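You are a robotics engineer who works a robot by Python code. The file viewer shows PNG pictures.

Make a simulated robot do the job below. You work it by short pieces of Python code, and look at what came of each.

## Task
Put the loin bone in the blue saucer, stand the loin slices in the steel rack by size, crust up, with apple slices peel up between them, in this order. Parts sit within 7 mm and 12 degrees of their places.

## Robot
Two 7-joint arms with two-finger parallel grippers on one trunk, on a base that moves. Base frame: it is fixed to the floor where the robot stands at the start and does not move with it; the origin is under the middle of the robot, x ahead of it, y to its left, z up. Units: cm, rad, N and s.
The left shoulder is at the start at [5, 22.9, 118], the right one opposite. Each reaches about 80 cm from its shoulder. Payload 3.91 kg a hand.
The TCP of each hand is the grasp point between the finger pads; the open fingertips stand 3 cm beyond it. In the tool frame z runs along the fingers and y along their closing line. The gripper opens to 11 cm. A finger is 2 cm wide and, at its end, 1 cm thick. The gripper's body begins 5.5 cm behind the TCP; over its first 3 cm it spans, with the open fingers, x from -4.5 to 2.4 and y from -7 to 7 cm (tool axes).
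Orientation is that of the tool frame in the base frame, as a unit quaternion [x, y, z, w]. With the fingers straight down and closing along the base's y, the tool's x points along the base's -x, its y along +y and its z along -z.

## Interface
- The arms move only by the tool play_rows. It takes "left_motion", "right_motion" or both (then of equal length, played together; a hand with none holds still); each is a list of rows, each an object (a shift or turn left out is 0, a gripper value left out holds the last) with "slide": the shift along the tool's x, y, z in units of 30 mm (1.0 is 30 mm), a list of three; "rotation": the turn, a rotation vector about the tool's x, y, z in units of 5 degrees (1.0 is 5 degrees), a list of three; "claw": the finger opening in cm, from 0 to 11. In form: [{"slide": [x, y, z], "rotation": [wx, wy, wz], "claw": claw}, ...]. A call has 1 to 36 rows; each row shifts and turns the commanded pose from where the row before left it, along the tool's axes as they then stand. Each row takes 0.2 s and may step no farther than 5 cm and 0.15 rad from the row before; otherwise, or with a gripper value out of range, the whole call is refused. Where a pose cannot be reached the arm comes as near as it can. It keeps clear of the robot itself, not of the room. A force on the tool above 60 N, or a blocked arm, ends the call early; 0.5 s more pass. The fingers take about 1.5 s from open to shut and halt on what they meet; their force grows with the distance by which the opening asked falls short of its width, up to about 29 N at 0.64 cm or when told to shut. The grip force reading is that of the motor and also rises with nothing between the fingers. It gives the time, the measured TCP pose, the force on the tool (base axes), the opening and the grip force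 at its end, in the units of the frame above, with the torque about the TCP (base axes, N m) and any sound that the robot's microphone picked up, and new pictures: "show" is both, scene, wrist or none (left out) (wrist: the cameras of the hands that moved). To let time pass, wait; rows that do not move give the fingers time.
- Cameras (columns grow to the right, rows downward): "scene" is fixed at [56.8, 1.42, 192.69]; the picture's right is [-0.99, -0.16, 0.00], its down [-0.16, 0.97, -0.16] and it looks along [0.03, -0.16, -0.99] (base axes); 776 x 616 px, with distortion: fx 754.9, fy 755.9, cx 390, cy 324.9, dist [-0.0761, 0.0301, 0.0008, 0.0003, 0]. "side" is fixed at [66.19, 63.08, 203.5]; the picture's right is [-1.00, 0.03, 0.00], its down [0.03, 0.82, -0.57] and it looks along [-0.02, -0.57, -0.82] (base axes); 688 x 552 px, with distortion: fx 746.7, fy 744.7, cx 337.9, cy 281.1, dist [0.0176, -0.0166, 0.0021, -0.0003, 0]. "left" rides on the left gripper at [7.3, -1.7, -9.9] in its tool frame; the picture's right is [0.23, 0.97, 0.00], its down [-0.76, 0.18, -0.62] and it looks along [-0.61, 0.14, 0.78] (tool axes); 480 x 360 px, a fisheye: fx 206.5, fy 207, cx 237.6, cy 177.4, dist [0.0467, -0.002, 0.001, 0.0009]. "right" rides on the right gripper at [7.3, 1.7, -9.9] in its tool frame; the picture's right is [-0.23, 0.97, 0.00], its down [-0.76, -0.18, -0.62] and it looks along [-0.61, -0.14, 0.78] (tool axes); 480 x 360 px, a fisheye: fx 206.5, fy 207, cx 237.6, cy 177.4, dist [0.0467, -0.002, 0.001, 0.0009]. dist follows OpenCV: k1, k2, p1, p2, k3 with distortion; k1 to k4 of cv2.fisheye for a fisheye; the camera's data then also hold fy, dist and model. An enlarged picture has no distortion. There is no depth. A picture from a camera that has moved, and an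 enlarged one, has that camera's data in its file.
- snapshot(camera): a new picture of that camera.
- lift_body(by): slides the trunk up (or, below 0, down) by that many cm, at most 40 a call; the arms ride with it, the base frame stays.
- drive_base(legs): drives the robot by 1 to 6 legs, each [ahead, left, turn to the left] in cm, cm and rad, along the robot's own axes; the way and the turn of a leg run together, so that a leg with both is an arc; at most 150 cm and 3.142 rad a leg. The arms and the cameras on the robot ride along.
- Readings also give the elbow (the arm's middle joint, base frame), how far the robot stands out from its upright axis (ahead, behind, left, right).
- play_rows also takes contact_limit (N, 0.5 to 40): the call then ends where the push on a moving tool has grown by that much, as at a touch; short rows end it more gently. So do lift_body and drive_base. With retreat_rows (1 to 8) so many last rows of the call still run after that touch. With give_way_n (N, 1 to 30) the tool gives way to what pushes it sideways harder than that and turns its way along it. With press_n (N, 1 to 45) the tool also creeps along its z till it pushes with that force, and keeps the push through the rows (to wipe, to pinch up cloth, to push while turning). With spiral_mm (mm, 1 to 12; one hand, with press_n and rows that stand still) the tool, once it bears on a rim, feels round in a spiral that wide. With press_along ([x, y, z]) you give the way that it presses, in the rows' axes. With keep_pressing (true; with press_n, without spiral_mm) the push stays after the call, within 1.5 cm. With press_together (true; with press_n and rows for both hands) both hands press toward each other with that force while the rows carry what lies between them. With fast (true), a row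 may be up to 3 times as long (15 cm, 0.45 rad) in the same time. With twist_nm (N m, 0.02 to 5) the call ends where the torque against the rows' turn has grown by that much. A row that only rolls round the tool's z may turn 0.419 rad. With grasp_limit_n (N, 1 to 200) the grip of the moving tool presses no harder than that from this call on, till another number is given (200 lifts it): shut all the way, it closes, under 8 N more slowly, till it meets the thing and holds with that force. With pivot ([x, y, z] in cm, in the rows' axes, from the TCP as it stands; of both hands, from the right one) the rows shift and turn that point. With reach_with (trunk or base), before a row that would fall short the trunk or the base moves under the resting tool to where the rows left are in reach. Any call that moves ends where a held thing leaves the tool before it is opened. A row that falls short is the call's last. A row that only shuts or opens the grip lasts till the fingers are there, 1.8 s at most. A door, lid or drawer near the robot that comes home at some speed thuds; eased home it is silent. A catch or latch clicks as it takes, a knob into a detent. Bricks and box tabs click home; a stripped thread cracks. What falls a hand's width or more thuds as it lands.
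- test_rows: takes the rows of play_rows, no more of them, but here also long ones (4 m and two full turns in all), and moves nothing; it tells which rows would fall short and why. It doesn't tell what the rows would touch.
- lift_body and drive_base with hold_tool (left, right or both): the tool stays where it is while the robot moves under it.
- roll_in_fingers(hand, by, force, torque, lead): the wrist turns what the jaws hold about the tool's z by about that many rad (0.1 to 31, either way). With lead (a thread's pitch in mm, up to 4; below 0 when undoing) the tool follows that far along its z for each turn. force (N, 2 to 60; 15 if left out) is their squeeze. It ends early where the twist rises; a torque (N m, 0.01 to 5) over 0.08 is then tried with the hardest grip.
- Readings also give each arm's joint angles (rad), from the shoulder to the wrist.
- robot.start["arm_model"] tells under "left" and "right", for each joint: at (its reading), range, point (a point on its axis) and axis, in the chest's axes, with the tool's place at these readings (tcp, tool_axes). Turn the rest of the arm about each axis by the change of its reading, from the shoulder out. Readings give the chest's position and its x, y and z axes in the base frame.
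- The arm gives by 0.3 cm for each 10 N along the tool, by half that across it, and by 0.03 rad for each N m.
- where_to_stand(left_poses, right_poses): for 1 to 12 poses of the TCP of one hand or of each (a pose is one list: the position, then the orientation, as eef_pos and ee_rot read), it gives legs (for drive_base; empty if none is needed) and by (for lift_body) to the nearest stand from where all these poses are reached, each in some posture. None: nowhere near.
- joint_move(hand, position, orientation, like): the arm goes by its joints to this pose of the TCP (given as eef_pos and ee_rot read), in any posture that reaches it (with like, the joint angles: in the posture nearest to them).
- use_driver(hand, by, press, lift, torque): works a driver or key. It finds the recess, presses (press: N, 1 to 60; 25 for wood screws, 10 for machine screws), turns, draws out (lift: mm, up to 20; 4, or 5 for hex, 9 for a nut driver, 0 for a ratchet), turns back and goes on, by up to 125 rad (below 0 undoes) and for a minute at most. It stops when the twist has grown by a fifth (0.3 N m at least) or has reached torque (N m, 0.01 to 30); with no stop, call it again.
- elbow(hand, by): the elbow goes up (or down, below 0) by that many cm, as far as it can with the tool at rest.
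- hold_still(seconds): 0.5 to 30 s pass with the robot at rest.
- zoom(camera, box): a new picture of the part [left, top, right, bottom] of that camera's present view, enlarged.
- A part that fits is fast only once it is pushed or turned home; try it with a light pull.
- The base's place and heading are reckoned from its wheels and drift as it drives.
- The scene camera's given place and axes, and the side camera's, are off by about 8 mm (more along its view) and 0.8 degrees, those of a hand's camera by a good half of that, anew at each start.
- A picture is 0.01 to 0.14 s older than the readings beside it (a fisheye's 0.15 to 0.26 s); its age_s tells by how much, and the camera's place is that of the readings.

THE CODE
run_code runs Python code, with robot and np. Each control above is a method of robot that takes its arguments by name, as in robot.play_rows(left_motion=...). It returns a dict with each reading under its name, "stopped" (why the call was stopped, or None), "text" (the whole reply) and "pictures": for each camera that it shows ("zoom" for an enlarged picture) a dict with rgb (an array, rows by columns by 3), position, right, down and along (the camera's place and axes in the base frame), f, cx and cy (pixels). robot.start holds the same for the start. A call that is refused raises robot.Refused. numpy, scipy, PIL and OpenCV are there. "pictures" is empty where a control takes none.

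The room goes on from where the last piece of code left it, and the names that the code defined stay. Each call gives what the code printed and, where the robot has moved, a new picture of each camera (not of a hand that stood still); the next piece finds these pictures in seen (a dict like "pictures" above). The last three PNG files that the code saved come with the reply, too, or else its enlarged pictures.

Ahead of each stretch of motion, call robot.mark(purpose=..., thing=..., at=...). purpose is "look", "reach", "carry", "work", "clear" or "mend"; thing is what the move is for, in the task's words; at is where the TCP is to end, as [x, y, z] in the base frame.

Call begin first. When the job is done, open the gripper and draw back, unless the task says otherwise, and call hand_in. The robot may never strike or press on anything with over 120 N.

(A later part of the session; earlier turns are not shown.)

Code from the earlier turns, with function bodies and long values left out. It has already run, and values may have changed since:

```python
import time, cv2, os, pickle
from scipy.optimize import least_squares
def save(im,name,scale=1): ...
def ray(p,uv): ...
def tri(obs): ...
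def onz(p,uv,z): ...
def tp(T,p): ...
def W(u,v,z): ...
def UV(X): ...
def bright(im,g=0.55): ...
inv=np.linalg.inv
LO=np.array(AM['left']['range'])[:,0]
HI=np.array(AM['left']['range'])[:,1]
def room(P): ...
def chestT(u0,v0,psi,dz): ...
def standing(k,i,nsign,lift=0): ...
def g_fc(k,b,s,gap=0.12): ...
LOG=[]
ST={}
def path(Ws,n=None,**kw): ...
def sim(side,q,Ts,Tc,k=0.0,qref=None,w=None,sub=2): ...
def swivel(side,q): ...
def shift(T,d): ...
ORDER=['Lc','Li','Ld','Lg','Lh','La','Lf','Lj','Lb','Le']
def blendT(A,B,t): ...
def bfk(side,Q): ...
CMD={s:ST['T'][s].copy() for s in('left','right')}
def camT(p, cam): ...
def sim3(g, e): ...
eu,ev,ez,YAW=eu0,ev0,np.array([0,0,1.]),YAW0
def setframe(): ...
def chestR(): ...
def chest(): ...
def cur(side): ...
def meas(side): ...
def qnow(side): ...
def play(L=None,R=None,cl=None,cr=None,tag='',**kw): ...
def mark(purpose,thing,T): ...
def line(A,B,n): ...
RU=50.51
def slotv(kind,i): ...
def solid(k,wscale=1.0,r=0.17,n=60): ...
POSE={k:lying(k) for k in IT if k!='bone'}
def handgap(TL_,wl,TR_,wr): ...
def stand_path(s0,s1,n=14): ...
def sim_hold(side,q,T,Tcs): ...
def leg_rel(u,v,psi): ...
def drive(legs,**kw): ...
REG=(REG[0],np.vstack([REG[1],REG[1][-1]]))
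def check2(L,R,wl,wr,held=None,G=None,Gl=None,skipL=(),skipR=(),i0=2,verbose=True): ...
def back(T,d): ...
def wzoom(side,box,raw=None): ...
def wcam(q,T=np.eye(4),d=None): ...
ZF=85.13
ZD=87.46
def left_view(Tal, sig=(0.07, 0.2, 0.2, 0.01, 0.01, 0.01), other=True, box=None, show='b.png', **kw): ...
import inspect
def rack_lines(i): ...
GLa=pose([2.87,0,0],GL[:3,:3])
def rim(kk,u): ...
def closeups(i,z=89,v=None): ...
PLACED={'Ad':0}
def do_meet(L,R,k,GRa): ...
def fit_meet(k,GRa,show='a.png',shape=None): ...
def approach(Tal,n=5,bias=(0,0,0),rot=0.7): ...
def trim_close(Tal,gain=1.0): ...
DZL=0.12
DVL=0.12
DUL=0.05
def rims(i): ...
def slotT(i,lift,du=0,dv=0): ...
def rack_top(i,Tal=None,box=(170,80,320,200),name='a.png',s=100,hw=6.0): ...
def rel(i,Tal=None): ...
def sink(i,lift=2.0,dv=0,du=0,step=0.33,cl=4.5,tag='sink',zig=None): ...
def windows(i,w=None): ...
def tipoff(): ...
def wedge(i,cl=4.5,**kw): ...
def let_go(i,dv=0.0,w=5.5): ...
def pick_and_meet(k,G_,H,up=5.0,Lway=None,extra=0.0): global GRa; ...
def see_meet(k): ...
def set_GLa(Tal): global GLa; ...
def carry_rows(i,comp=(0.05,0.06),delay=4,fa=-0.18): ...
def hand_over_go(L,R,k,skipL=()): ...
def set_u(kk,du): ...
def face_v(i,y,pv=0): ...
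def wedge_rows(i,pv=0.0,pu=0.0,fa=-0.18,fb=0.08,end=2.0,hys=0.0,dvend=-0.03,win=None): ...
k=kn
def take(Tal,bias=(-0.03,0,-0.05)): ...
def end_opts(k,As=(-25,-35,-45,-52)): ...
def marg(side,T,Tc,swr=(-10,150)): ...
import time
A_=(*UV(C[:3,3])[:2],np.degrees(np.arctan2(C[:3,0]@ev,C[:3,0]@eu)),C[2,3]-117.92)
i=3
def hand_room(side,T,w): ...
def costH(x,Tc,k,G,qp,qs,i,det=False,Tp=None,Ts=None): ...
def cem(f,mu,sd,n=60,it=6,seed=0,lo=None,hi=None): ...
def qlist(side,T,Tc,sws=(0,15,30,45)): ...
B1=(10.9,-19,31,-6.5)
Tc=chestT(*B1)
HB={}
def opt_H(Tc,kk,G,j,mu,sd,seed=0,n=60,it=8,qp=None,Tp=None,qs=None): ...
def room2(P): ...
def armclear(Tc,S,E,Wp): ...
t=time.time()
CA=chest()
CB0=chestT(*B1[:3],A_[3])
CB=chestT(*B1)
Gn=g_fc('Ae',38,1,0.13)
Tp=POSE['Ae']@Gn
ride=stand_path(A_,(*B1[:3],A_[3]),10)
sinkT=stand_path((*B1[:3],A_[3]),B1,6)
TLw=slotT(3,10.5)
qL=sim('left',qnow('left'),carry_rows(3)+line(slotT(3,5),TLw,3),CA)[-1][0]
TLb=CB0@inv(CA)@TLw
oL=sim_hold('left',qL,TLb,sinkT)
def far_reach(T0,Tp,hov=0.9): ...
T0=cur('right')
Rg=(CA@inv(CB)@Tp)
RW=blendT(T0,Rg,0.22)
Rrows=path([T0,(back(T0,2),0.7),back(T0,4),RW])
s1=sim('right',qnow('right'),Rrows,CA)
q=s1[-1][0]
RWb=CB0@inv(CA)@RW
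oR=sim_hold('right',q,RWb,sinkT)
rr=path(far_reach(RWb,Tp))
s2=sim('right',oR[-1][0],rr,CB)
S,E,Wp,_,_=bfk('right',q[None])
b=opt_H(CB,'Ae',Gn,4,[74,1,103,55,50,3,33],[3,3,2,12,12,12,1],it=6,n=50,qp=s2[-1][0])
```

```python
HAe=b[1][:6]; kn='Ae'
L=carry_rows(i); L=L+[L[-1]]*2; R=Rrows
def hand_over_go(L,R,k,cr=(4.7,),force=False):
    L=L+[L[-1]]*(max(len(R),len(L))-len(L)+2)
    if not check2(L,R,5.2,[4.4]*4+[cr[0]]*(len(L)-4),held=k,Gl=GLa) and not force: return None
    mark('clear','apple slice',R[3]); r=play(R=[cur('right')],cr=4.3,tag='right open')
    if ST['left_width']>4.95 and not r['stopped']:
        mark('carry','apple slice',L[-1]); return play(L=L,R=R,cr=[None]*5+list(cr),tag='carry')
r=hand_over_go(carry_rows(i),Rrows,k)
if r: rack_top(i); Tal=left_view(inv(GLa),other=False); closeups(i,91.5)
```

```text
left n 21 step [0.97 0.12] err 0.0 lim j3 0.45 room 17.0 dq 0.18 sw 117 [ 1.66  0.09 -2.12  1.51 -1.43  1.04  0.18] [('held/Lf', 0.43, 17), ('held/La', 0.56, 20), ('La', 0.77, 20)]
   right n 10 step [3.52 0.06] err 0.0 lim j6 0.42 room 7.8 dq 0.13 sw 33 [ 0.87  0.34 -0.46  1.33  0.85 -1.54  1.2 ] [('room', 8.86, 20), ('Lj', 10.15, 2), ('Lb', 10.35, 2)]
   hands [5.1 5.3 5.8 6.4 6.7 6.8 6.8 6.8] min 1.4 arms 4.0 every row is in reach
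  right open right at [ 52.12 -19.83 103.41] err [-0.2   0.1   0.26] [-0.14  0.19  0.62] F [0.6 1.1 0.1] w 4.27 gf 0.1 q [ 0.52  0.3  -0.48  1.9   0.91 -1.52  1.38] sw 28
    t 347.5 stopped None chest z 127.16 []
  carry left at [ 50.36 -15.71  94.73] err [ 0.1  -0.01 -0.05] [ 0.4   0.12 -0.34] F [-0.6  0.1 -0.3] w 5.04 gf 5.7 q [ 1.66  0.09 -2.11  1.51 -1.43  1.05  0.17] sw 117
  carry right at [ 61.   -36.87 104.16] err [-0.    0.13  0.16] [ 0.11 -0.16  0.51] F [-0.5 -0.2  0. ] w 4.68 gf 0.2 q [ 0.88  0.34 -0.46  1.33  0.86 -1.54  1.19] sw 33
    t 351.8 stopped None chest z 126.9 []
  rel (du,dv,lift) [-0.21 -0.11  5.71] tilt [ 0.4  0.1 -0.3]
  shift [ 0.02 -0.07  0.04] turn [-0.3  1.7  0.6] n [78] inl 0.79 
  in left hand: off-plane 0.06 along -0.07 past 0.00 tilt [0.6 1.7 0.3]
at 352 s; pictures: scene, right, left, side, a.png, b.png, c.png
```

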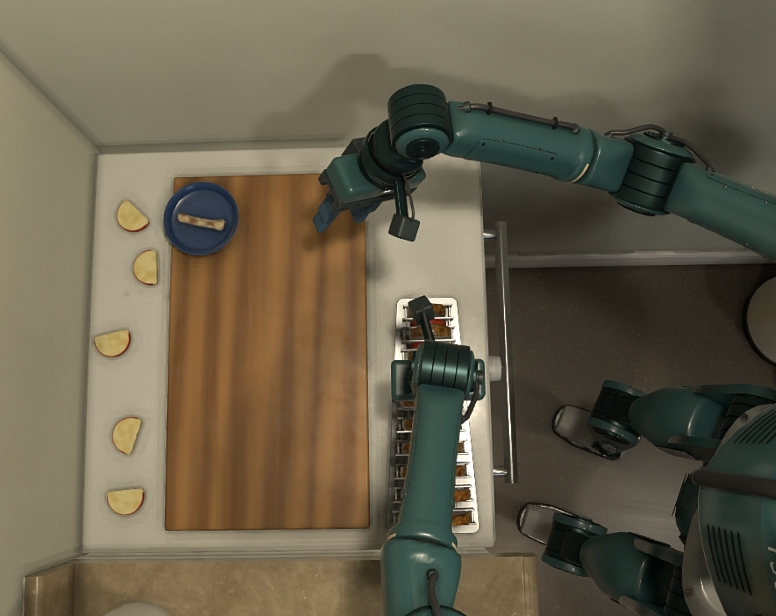

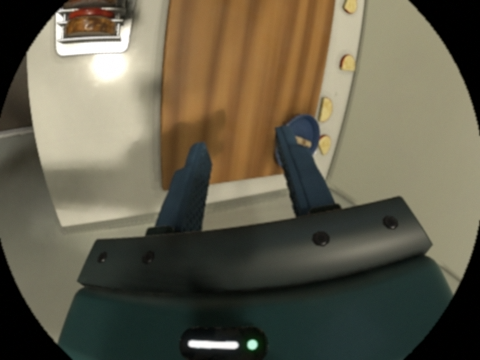

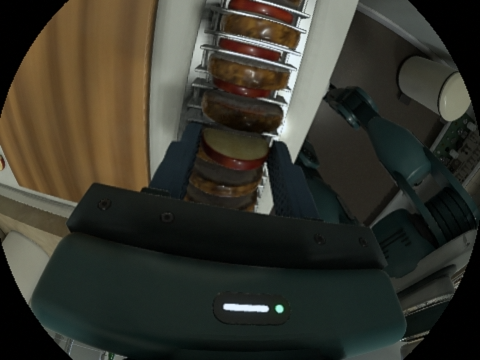

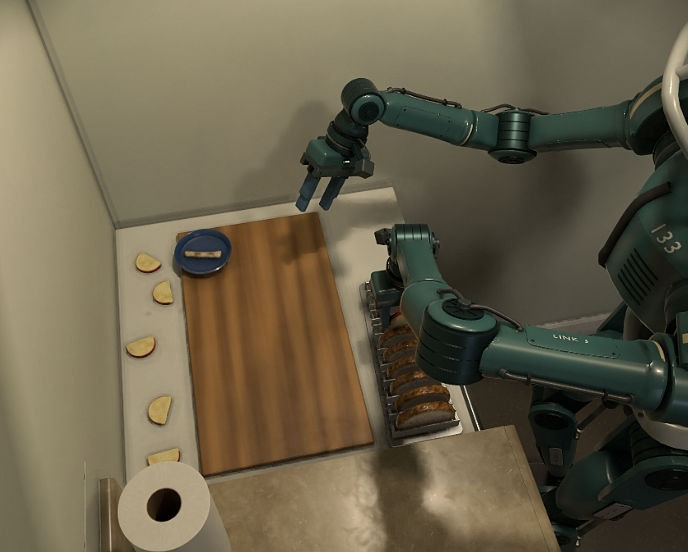

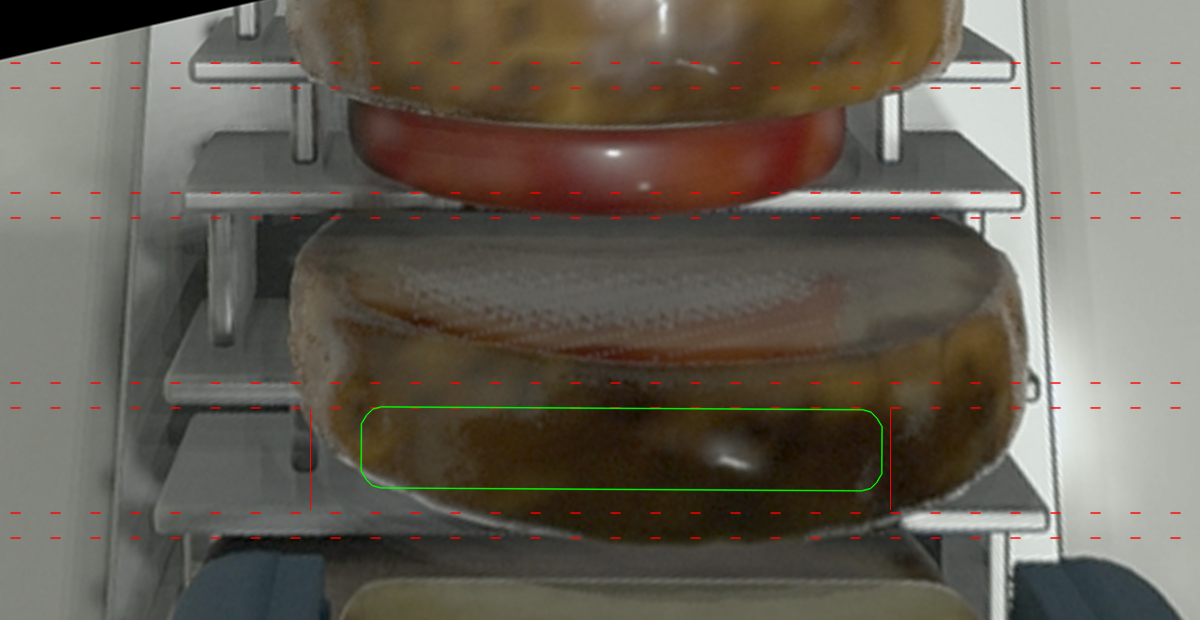

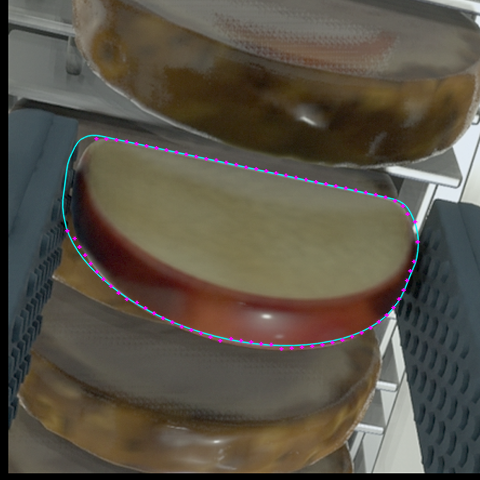

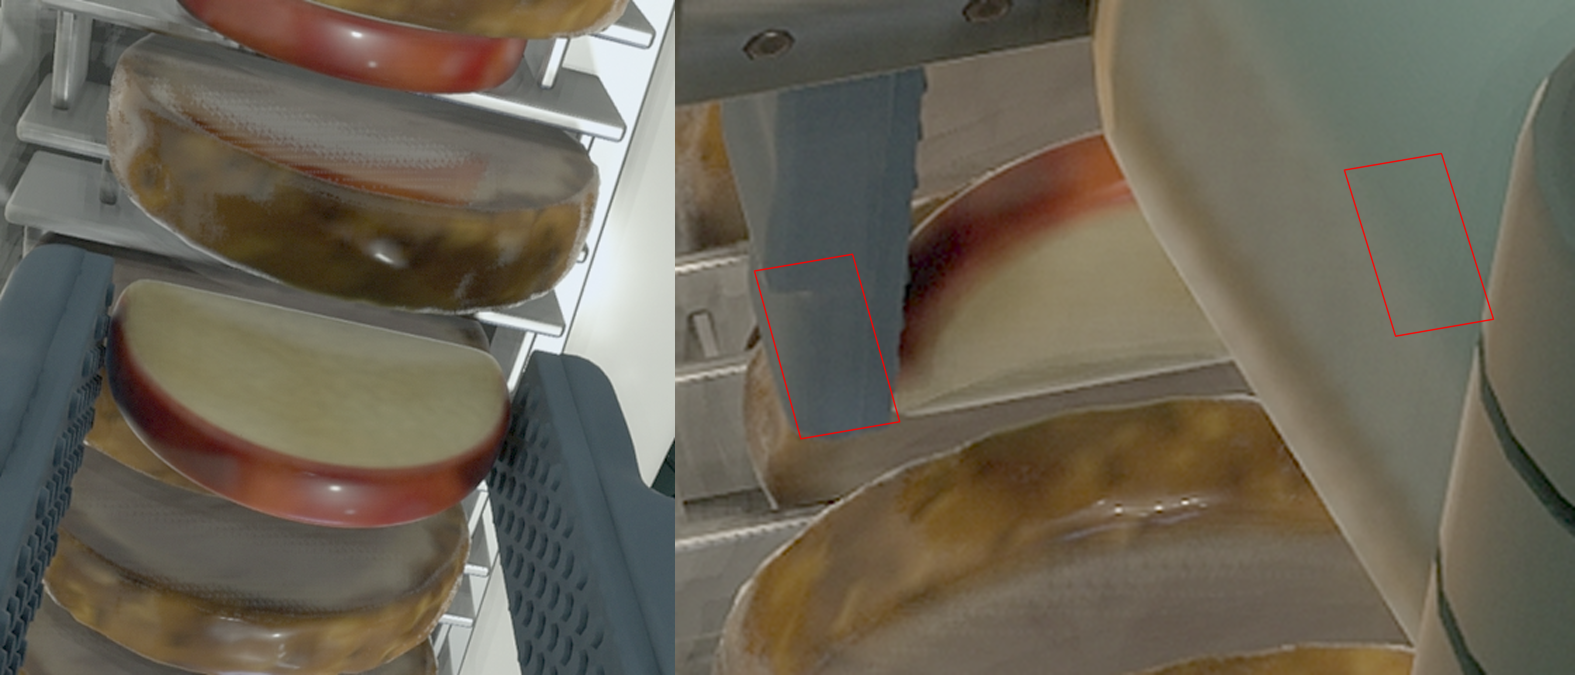

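```python
def pred_ext(i,kk,pu=0,pv=0):
    c=wcam(dict(side='left',Rrel=np.eye(3)),meas('left'))['position']; P=tp(shift(POSE[kk],eu*(DUL+pu)+ev*(DVL+pv)+ez*DZL),solid(kk)); P=P[P[:,2]>ZF+DZL+1.2]; t=(ZD+DZL-c[2])/(P[:,2]-c[2]); Q=UV(c+(P-c)*t[:,None])
    x=(RU+DUL-Q[:,0]+6)*100; y=(Q[:,1]-slotv('A',i)-DVL+4.6)*100; return round(x.min()),round(x.max()),round(y.max())
def fix_loin(i,x0,x1,y,pu,pv):
    kk=ORDER[9-i]; a,b,yy=pred_ext(i,kk,pu,pv); du=-((x0+x1)-(a+b))/200*0.97; dv=(y-yy)/100*0.8; POSE[kk]=shift(POSE[kk],eu*du+ev*dv); o=UV(POSE[kk][:3,3])-[RU,slotv('L',i),0]
    print(kk,'pred',(a,b,yy),'now du %.2f dv %.2f face %.2f'%(o[0],o[1],-0.9+o[1])); return -0.9+o[1]
fv=fix_loin(3,289,1030,545,-0.015,-0.045); print(face_v(3,545,-0.045),windows(3))
```

```text
Lf pred (283, 1013, 538) now du -0.48 dv 0.11 face -0.79
-0.8389606282078875 (np.float64(0.86), np.float64(-0.45), np.float64(5.11), np.float64(6.08))
at 352 s; pictures: none, as the robot has not moved
```

```python
w_=windows(3); du=-0.3; h=[max(rim(kk,RU+du+2.52),rim(kk,RU+du-2.52))+0.15 for kk in('Lf','La')]
r=wedge(3,pv=-0.045,pu=-0.015,fa=-0.17,fb=0.24,win=(0,du,h[0],h[1]),end=2.05,dvend=-0.04)
```

```text
window 5.25 6.01 du -0.3 tips over flat 0.77 [(-0.3, -0.18, 5.56), (-0.3, -0.18, 5.21), (-0.3, -0.18, 4.85), (-0.3, 0.23, 4.85), (-0.27, 0.23, 4.59), (-0.24, 0.23, 4.33), (-0.21, 0.23, 4.08), (-0.15, 0.09, 3.78), (-0.09, -0.04, 3.48), (-0.06, -0.04, 3.0), (-0.03, -0.04, 2.53), (0.0, -0.04, 2.05)]
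  wedge left at [ 50.49 -15.64  91.12] err [0.04 0.03 0.  ] [ 0.39  0.09 -0.31] F [ 0.5 -0.8  0.5] w 5.04 gf 6.0 q [ 1.59  0.07 -2.15  1.45 -1.47  1.01  0.16] sw 117
    t 354.8 stopped None chest z 126.9 []
  F [ 0.5 -0.8  0.5]
  rel (du,dv,lift) [-0.07 -0.04  2.1 ] tilt [ 0.4  0.1 -0.3]
at 355 s; pictures: scene, left, side, a.png, c.png
```

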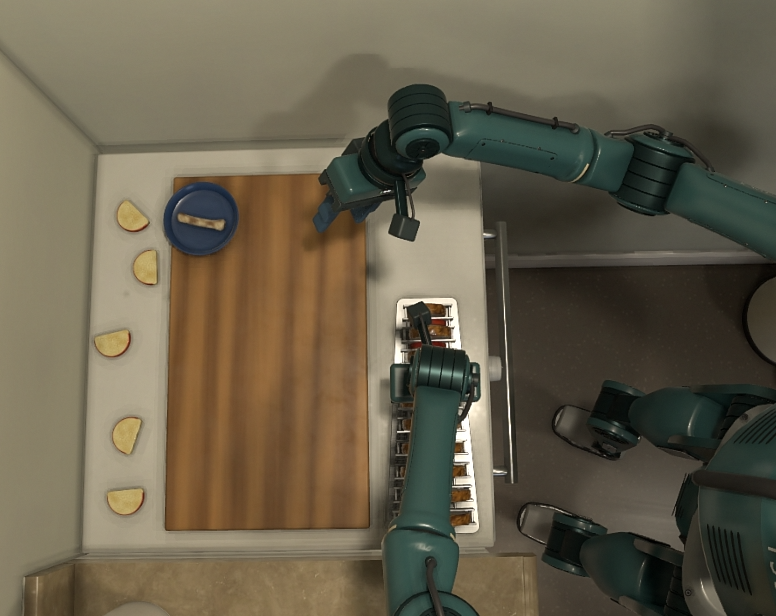

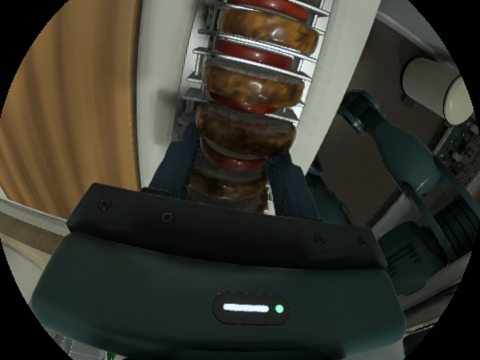

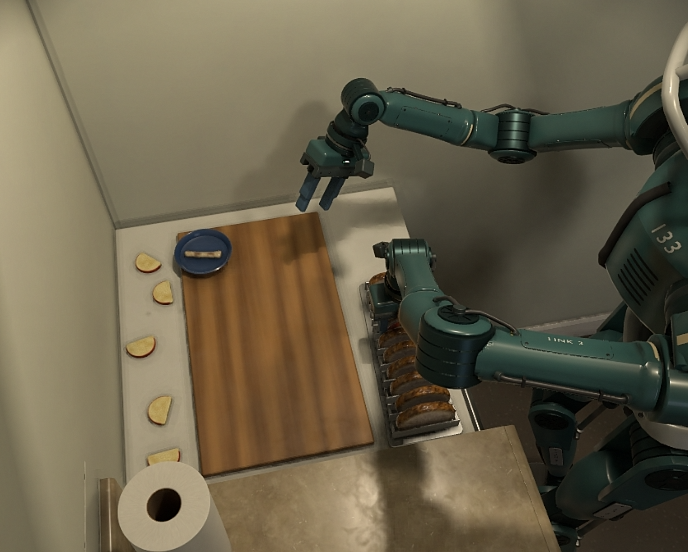

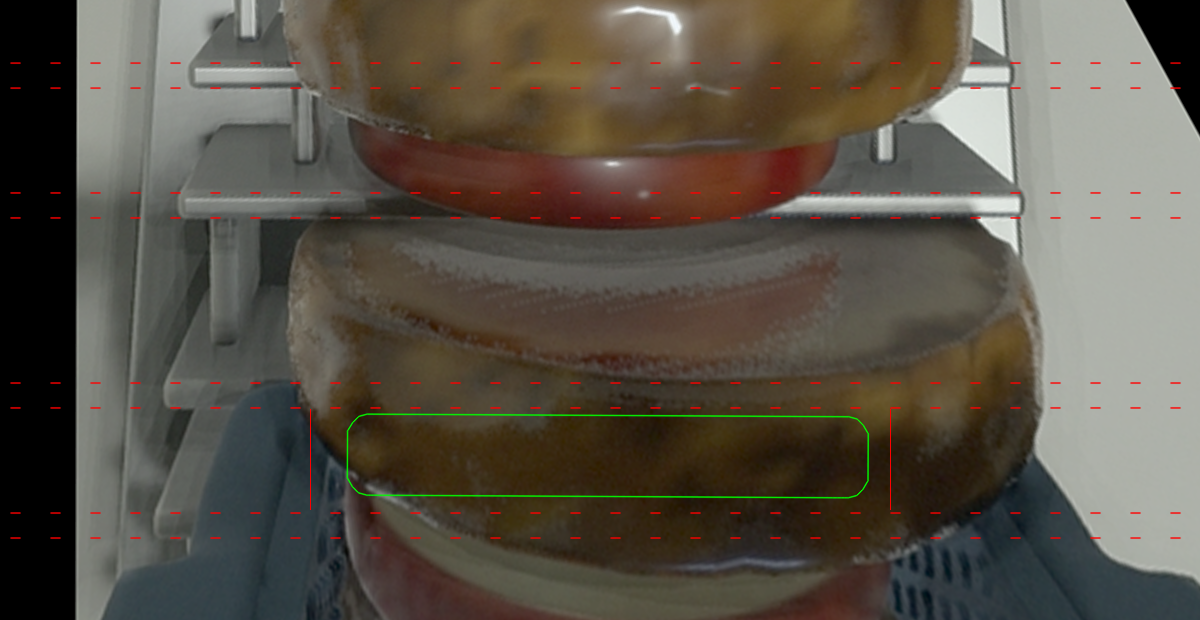

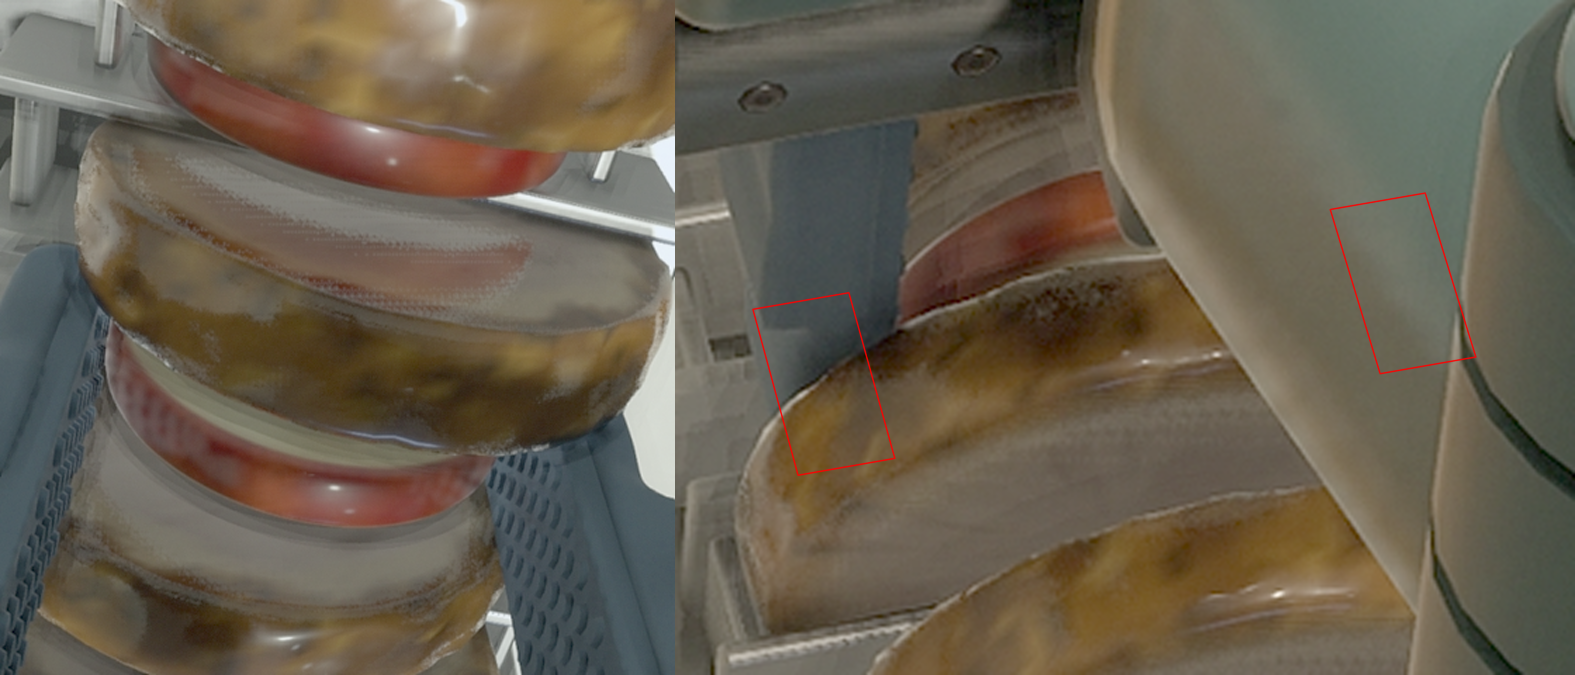

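```python
r=let_go(i,0.0,w=5.48)
```

```text
open left at [ 50.49 -15.63  91.12] err [0.04 0.04 0.  ] [0.31 0.1  0.13] F [-0.  -0.1  0.3] w 5.47 gf 0.1 q [ 1.59  0.07 -2.15  1.45 -1.47  1.01  0.17] sw 117
    t 356.0 stopped None chest z 126.9 []
  rel (du,dv,lift) [-0.07 -0.04  2.1 ] tilt [0.3 0.1 0.1]
at 356 s; pictures: scene, left, side, c.png, a.png
```

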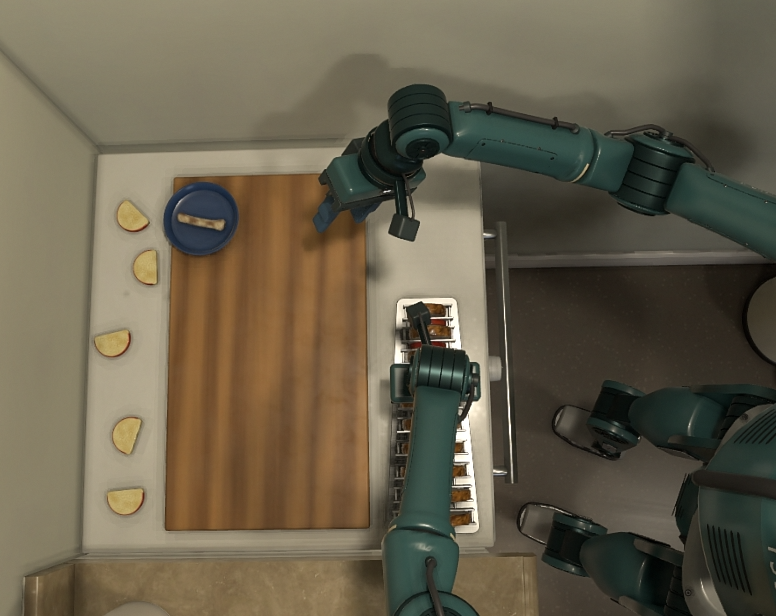

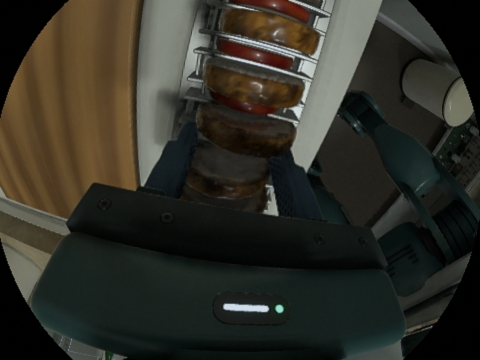

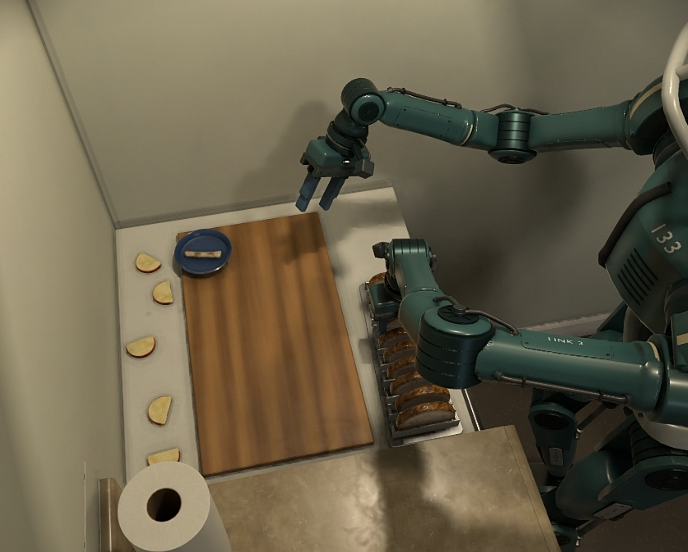

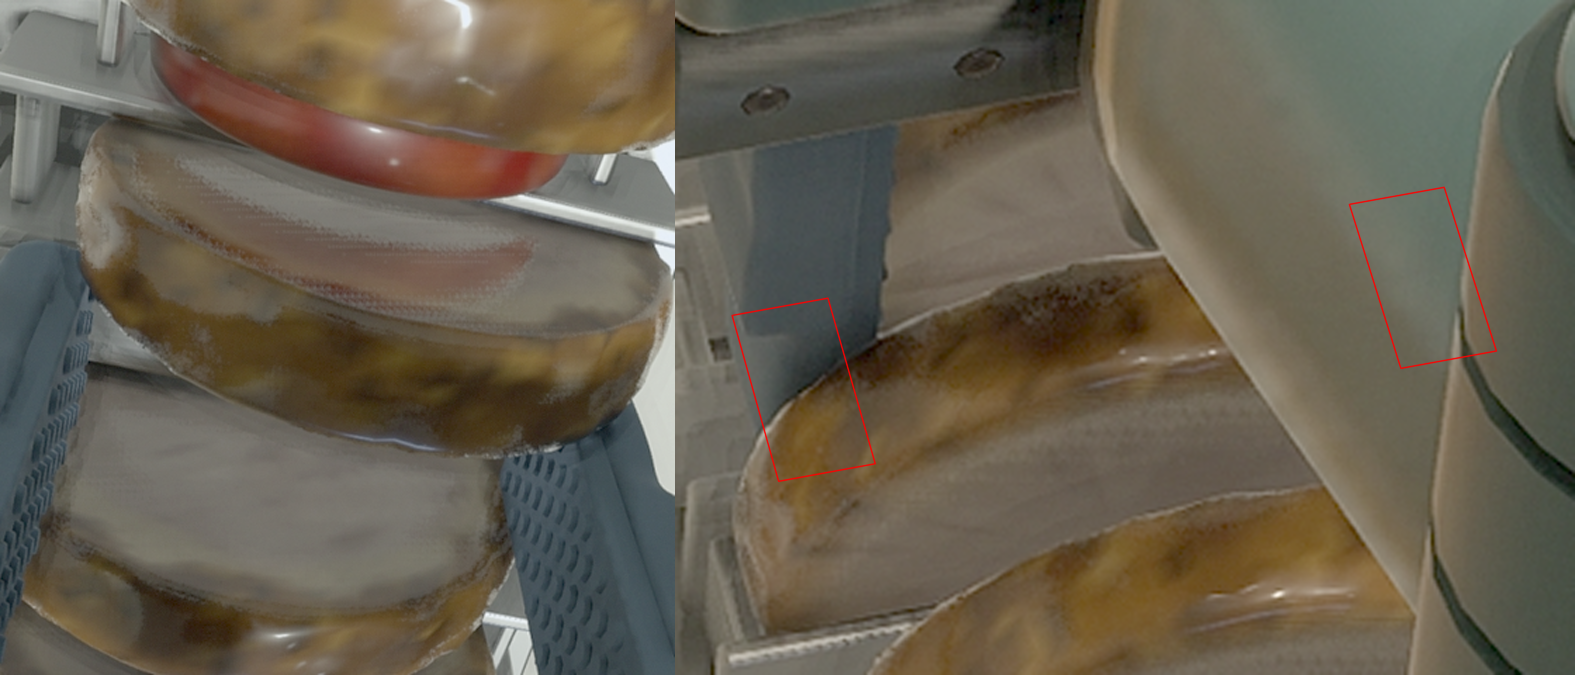

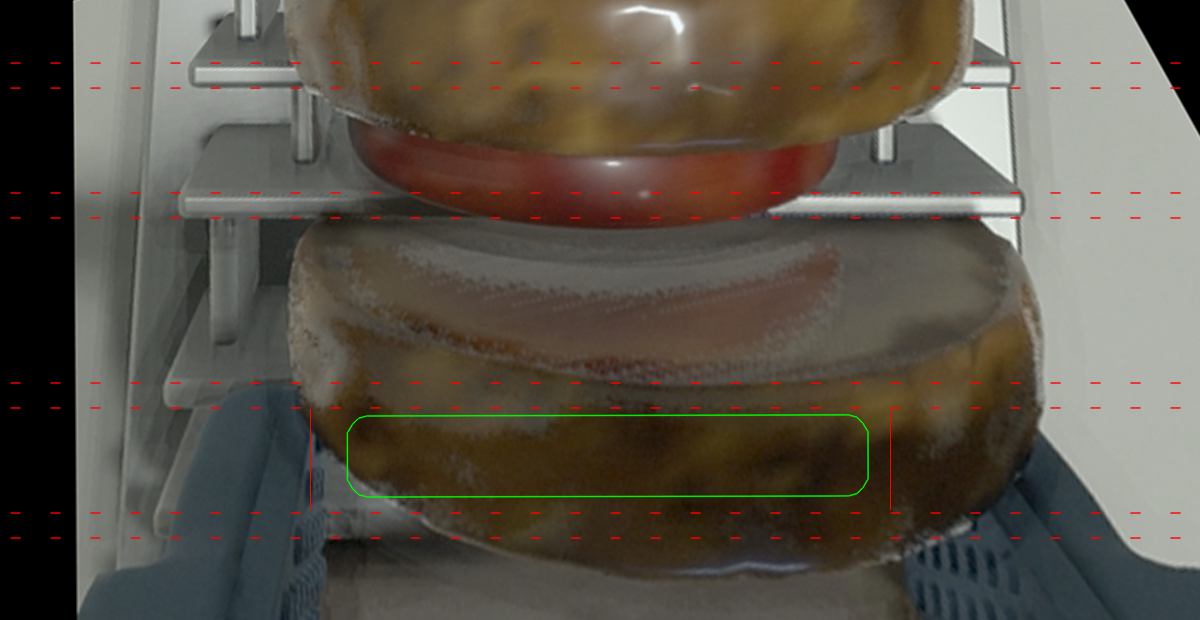

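```python
POSE[k]=standing(k,i,-1); PLACED[k]=i
T0=cur('left'); Ts=path([T0,(shift(T0,ez*4.2),0.3),(shift(T0,ez*8.6),0.6)]); print(len(Ts))
mark('clear','apple slice',Ts[-1]); r=play(L=Ts+[Ts[-1]],cl=[None]*(len(Ts)-2)+[6.4],tag='up')
q=wzoom('left',[170,40,310,170]); save(cv2.resize(bright(q['rgb'],0.55),None,fx=2,fy=2,interpolation=cv2.INTER_CUBIC),'a.png')
print(leg_rel(*B1[:3]),ST['chest position'])
```

```text
9
  up left at [ 50.63 -15.75  99.67] err [ 0.17 -0.07 -0.04] [ 0.26 -0.08 -0.35] F [ 0.2 -0.6  0.2] w 6.37 gf 0.2 q [ 1.74  0.13 -2.04  1.56 -1.37  1.14  0.16] sw 116
    t 358.1 stopped None chest z 126.9 []
[-1.3793931029071673, -21.58486210495749, 0.9349693692080904] [10.27, 3.89, 126.9]
at 358 s; pictures: scene, left, side, a.png
```

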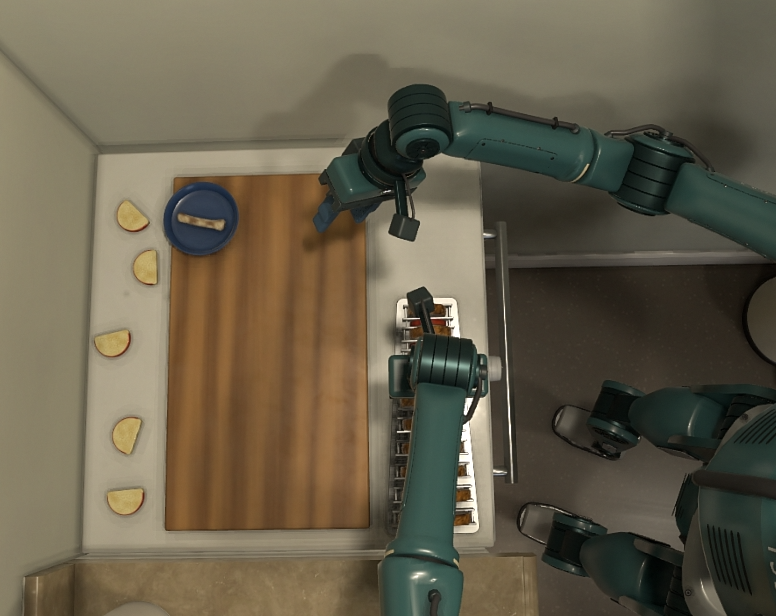

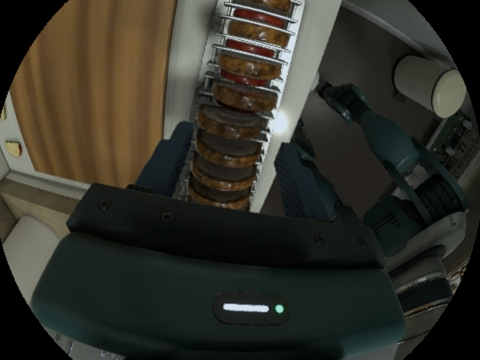

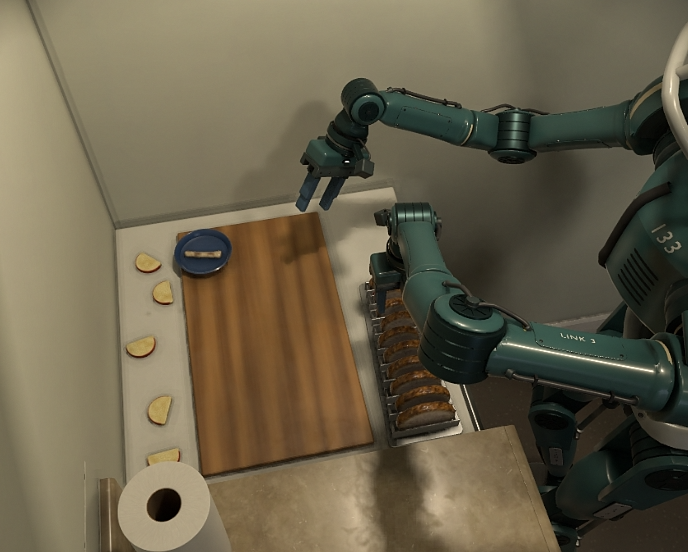

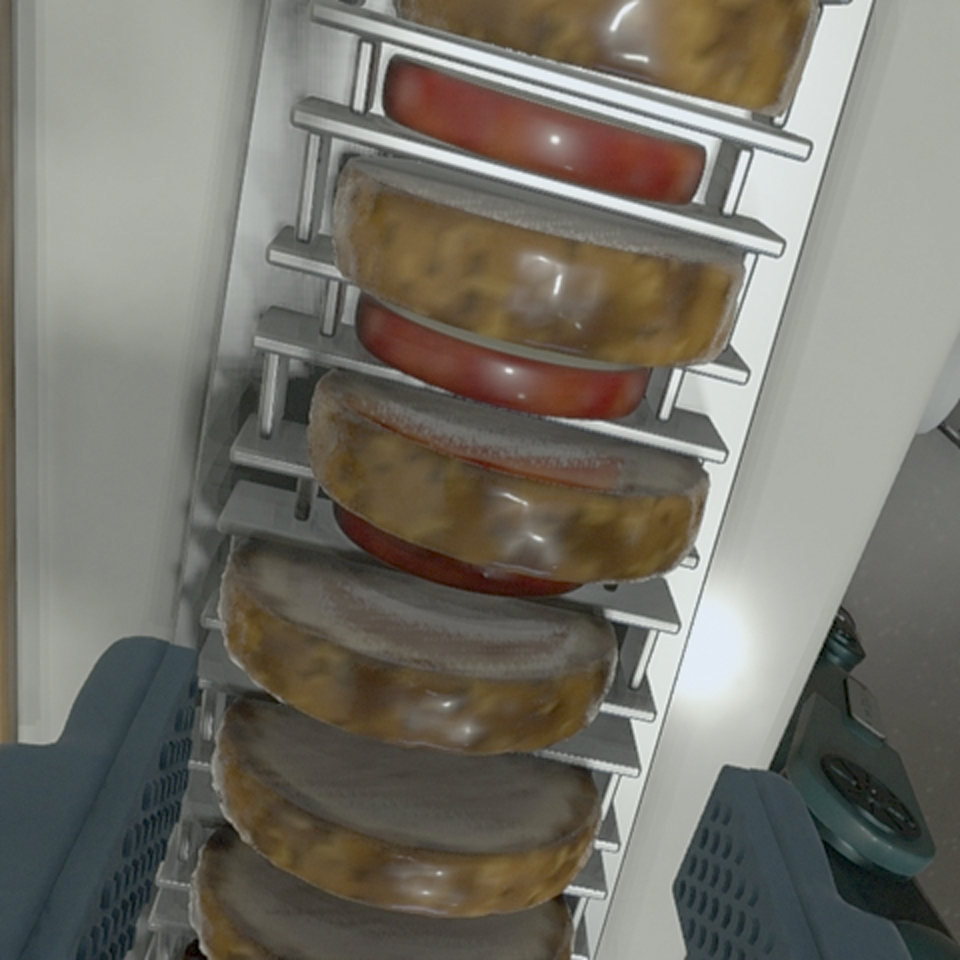

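```python
zb=robot.zoom(camera='scene',box=[576,200,776,400])['pictures']['zoom']; zs=camT(zb,'scene')
q=wzoom('left',[370,30,480,140]); pw=wcam(q,meas('left'))
a=bright(zb['rgb'],0.6); b_=bright(q['rgb'],0.6); print(a.shape,b_.shape)
save(np.hstack([cv2.resize(a,(616,616)),cv2.resize(b_,(616,616))]),'a.png')
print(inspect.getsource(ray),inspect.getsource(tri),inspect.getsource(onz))
print([l for l in LOG[-1][1]['text'].split('\n') if 'stands' in l] if 'text' in LOG[-1][1] else LOG[-1][1].keys())
```

```text
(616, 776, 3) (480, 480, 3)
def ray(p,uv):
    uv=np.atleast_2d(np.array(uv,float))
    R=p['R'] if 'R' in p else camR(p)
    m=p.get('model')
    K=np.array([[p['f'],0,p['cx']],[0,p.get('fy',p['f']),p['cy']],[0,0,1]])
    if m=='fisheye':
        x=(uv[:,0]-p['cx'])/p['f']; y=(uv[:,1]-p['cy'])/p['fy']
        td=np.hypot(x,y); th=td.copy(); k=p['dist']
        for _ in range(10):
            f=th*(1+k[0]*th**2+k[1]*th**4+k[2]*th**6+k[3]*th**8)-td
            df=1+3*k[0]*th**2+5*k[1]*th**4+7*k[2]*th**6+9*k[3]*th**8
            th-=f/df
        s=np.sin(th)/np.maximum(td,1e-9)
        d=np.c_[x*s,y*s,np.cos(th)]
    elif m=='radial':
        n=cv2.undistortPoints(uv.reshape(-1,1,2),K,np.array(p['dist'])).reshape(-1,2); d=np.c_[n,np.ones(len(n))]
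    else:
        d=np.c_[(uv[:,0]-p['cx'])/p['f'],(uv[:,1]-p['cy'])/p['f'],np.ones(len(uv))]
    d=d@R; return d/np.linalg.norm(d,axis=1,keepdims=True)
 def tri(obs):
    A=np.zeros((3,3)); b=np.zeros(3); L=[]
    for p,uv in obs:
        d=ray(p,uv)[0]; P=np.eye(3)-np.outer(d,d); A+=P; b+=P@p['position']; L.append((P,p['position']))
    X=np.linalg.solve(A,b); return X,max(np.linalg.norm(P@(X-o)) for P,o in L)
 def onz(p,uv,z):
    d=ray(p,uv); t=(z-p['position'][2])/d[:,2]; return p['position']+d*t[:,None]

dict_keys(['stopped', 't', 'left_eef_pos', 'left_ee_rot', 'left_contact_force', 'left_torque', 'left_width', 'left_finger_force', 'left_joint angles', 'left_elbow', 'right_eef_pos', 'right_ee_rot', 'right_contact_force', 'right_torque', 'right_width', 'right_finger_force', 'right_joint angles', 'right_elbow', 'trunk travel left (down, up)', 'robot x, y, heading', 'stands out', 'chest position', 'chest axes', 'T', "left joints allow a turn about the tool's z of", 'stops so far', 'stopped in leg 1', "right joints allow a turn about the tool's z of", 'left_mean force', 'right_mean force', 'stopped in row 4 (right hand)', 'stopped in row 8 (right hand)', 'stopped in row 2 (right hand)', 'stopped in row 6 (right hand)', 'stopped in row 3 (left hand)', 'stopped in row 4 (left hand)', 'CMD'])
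at 358 s; pictures: a.png
```

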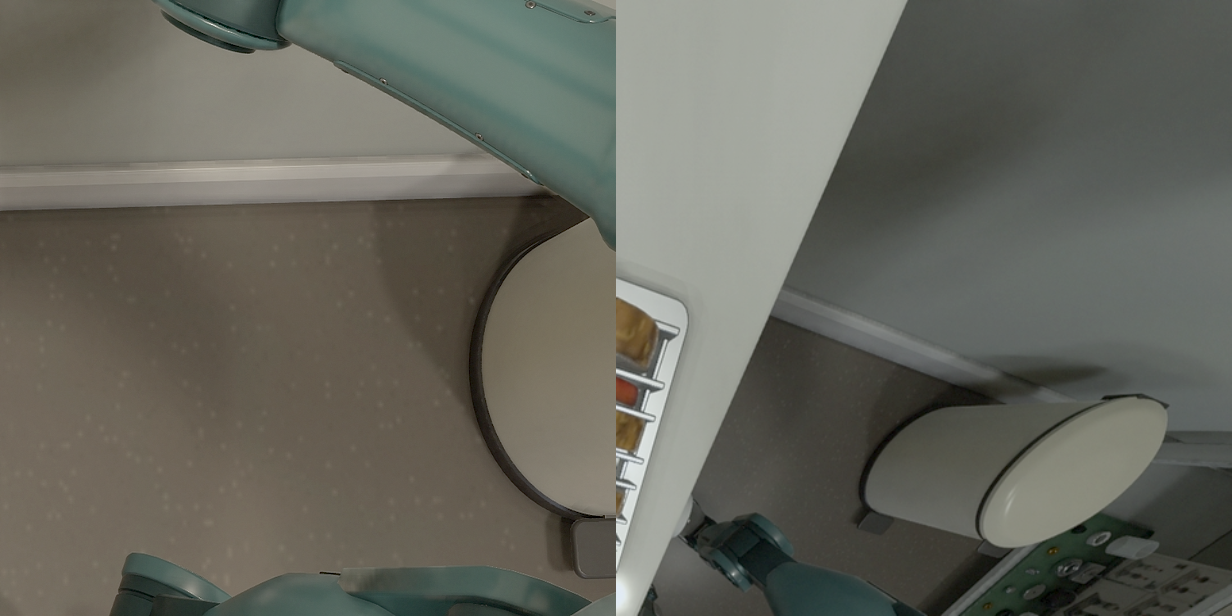

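```python
pts=np.array([(470,370),(480,440),(510,490),(560,518),(485,290),(515,252),(575,575)])*[776/616,1]
P=UV(onz(zs,pts,0)); print(P.round(1))
print(ST['stands out'],ST['trunk travel left (down, up)'])
so=least_squares(lambda x:np.hypot(P[:6,0]-x[0],P[:6,1]-x[1])-x[2],[-50,-40,13]); print(so.x.round(1)); print('gap to base circle',np.hypot(so.x[0]-8.5,so.x[1]+19)-so.x[2]-29.5)
```

```text
[[-36.5 -38.3   0. ]
 [-37.  -32.2   0. ]
 [-39.8 -27.9   0. ]
 [-44.9 -25.4   0. ]
 [-38.8 -45.3   0. ]
 [-42.4 -48.5   0. ]
 [-46.  -20.5   0. ]]
[65.2, 29.5, 31.5, 39.3] [-49.1, 1.2]
[-49.  -37.4  12.9]
gap to base circle 18.010135384217385
at 358 s; pictures: none, as the robot has not moved
```

```python
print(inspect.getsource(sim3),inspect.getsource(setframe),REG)
mark('reach','apple slice',CB0@inv(CA)@cur('right'))
r,Lrel,Rrel=drive([leg_rel(*B1[:3])])
CMD['left']=chestR()@Lrel; CMD['right']=chestR()@Rrel
C=chest(); print(UV(C[:3,3]).round(2),np.degrees(np.arctan2(C[:3,0]@ev,C[:3,0]@eu)).round(2),[(UV(meas(s)[:3,3]).round(1),(meas(s)[:3,3]-cur(s)[:3,3]).round(2)) for s in('left','right')])
```

```text
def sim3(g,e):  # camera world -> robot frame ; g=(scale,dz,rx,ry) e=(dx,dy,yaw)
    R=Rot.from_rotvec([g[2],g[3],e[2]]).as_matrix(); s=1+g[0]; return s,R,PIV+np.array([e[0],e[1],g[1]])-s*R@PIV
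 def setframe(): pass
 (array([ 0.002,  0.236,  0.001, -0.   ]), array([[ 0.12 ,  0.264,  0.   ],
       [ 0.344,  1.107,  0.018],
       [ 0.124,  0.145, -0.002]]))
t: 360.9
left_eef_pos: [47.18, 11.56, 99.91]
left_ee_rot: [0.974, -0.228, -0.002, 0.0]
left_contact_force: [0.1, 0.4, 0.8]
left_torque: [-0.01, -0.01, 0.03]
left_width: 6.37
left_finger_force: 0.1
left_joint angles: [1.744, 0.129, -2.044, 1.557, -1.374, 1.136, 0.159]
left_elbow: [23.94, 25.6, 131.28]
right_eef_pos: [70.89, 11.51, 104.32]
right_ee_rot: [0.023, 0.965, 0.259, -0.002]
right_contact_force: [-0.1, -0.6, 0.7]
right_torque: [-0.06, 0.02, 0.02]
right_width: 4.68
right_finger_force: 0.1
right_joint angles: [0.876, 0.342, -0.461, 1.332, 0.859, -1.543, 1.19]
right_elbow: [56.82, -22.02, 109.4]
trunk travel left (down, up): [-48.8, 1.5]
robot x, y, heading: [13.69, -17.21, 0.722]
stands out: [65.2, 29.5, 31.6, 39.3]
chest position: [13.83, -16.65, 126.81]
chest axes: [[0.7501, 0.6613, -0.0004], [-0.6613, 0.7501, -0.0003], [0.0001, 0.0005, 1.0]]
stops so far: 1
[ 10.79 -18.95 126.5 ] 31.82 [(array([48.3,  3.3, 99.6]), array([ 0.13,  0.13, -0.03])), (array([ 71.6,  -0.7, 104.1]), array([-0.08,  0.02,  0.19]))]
at 361 s; pictures: scene, right, left, side
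```

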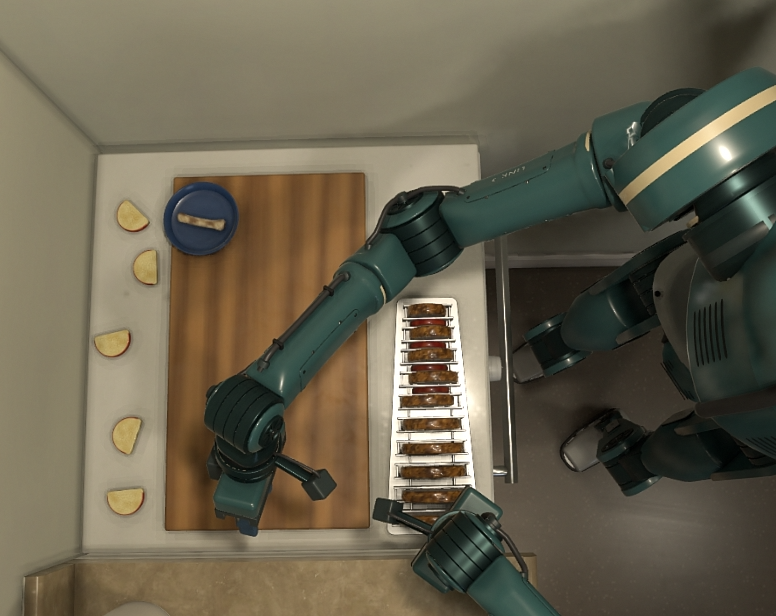

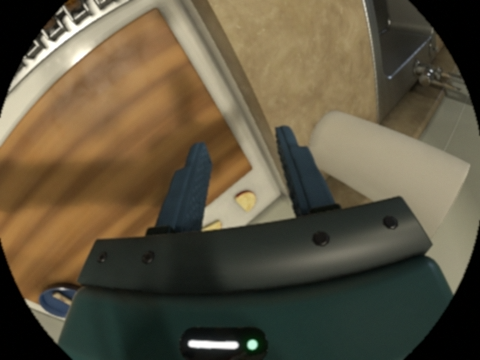

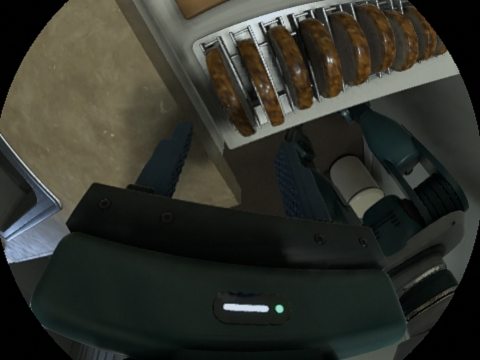

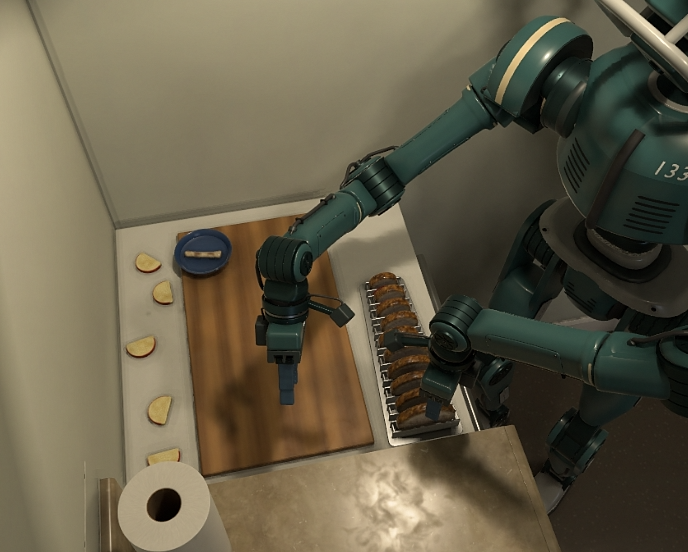

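```python
last=None
for tag,s in LOG:
    cur_=(tuple(np.round(s['robot x, y, heading'],1)),round(s['chest position'][2]/3))
    if cur_!=last: print(tag,s['t'],s['robot x, y, heading'],s['chest position'],s.get('stands out'))
    last=cur_
print(np.degrees(YAW))
```

```text
start 0.0 [0.21, 0.15, 0.003] [-0.02, 0.07, 117.92] [45.2, 29.5, 42.1, 50.3]
lift 1.8 [0.21, 0.15, 0.003] [0.06, -0.09, 128.01] [45.2, 29.5, 42.1, 50.3]
drive1 8.4 [10.51, 8.33, 0.581] [10.6, 7.88, 127.71] [45.0, 29.5, 56.5, 50.3]
jm 12.5 [10.53, 8.35, 0.581] [10.53, 7.97, 127.74] [56.6, 29.5, 56.5, 46.0]
drive2 15.7 [9.98, 7.9, 0.595] [10.23, 8.07, 127.75] [56.6, 29.5, 56.5, 46.1]
lower 17.4 [9.94, 7.91, 0.593] [10.06, 7.91, 121.35] [56.6, 29.5, 56.8, 46.1]
La turn 164.7 [9.94, 7.91, 0.593] [10.06, 8.07, 121.69] [45.2, 29.5, 56.8, 70.7]
La carry 176.0 [9.94, 7.91, 0.593] [10.15, 8.14, 121.24] [45.1, 29.5, 56.8, 58.4]
Lb carry 225.0 [9.94, 7.91, 0.593] [10.13, 8.09, 121.77] [45.1, 29.5, 56.8, 64.4]
retilt 240.6 [9.94, 7.91, 0.593] [10.15, 8.17, 121.44] [54.0, 29.5, 56.8, 51.9]
Le carry 248.3 [9.94, 7.91, 0.593] [10.19, 8.06, 121.78] [45.1, 29.5, 56.8, 66.5]
lift 251.7 [9.94, 7.91, 0.593] [10.14, 8.03, 127.33] [45.1, 29.5, 56.8, 66.1]
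drive 263.4 [10.38, 3.73, -0.224] [10.32, 3.93, 127.26] [61.0, 29.5, 56.8, 29.5]
drive 360.9 [13.69, -17.21, 0.722] [13.83, -16.65, 126.81] [65.2, 29.5, 31.6, 39.3]
9.7
at 361 s; pictures: none, as the robot has not moved
```

```python
zk=camT(robot.zoom(camera='scene',box=[470,220,776,520])['pictures']['zoom'],'scene'); zk2=camT(robot.zoom(camera='side',box=[400,170,688,520])['pictures']['zoom'],'side')
print(zk['rgb'].shape,zk2['rgb'].shape)
a=bright(zk['rgb'],0.55); b_=bright(zk2['rgb'],0.55); Hh=max(a.shape[0],b_.shape[0]); save(np.hstack([np.pad(x,((0,Hh-x.shape[0]),(0,0),(0,0))) for x in(a,b_)]),'a.png')
s0=robot.start['pictures']; a=bright(s0['scene']['rgb'],0.55); b_=bright(s0['side']['rgb'],0.55); save(np.hstack([a,np.pad(b_,((0,64),(0,0),(0,0)))]),'c.png')
q=wzoom('left',[270,80,480,290]); pk=wcam(q,meas('left')); save(cv2.resize(bright(q['rgb'],0.5),None,fx=2,fy=2,interpolation=cv2.INTER_CUBIC),'b.png')
```

```text
(616, 776, 3) (548, 688, 3)
at 361 s; pictures: a.png, c.png, b.png
```

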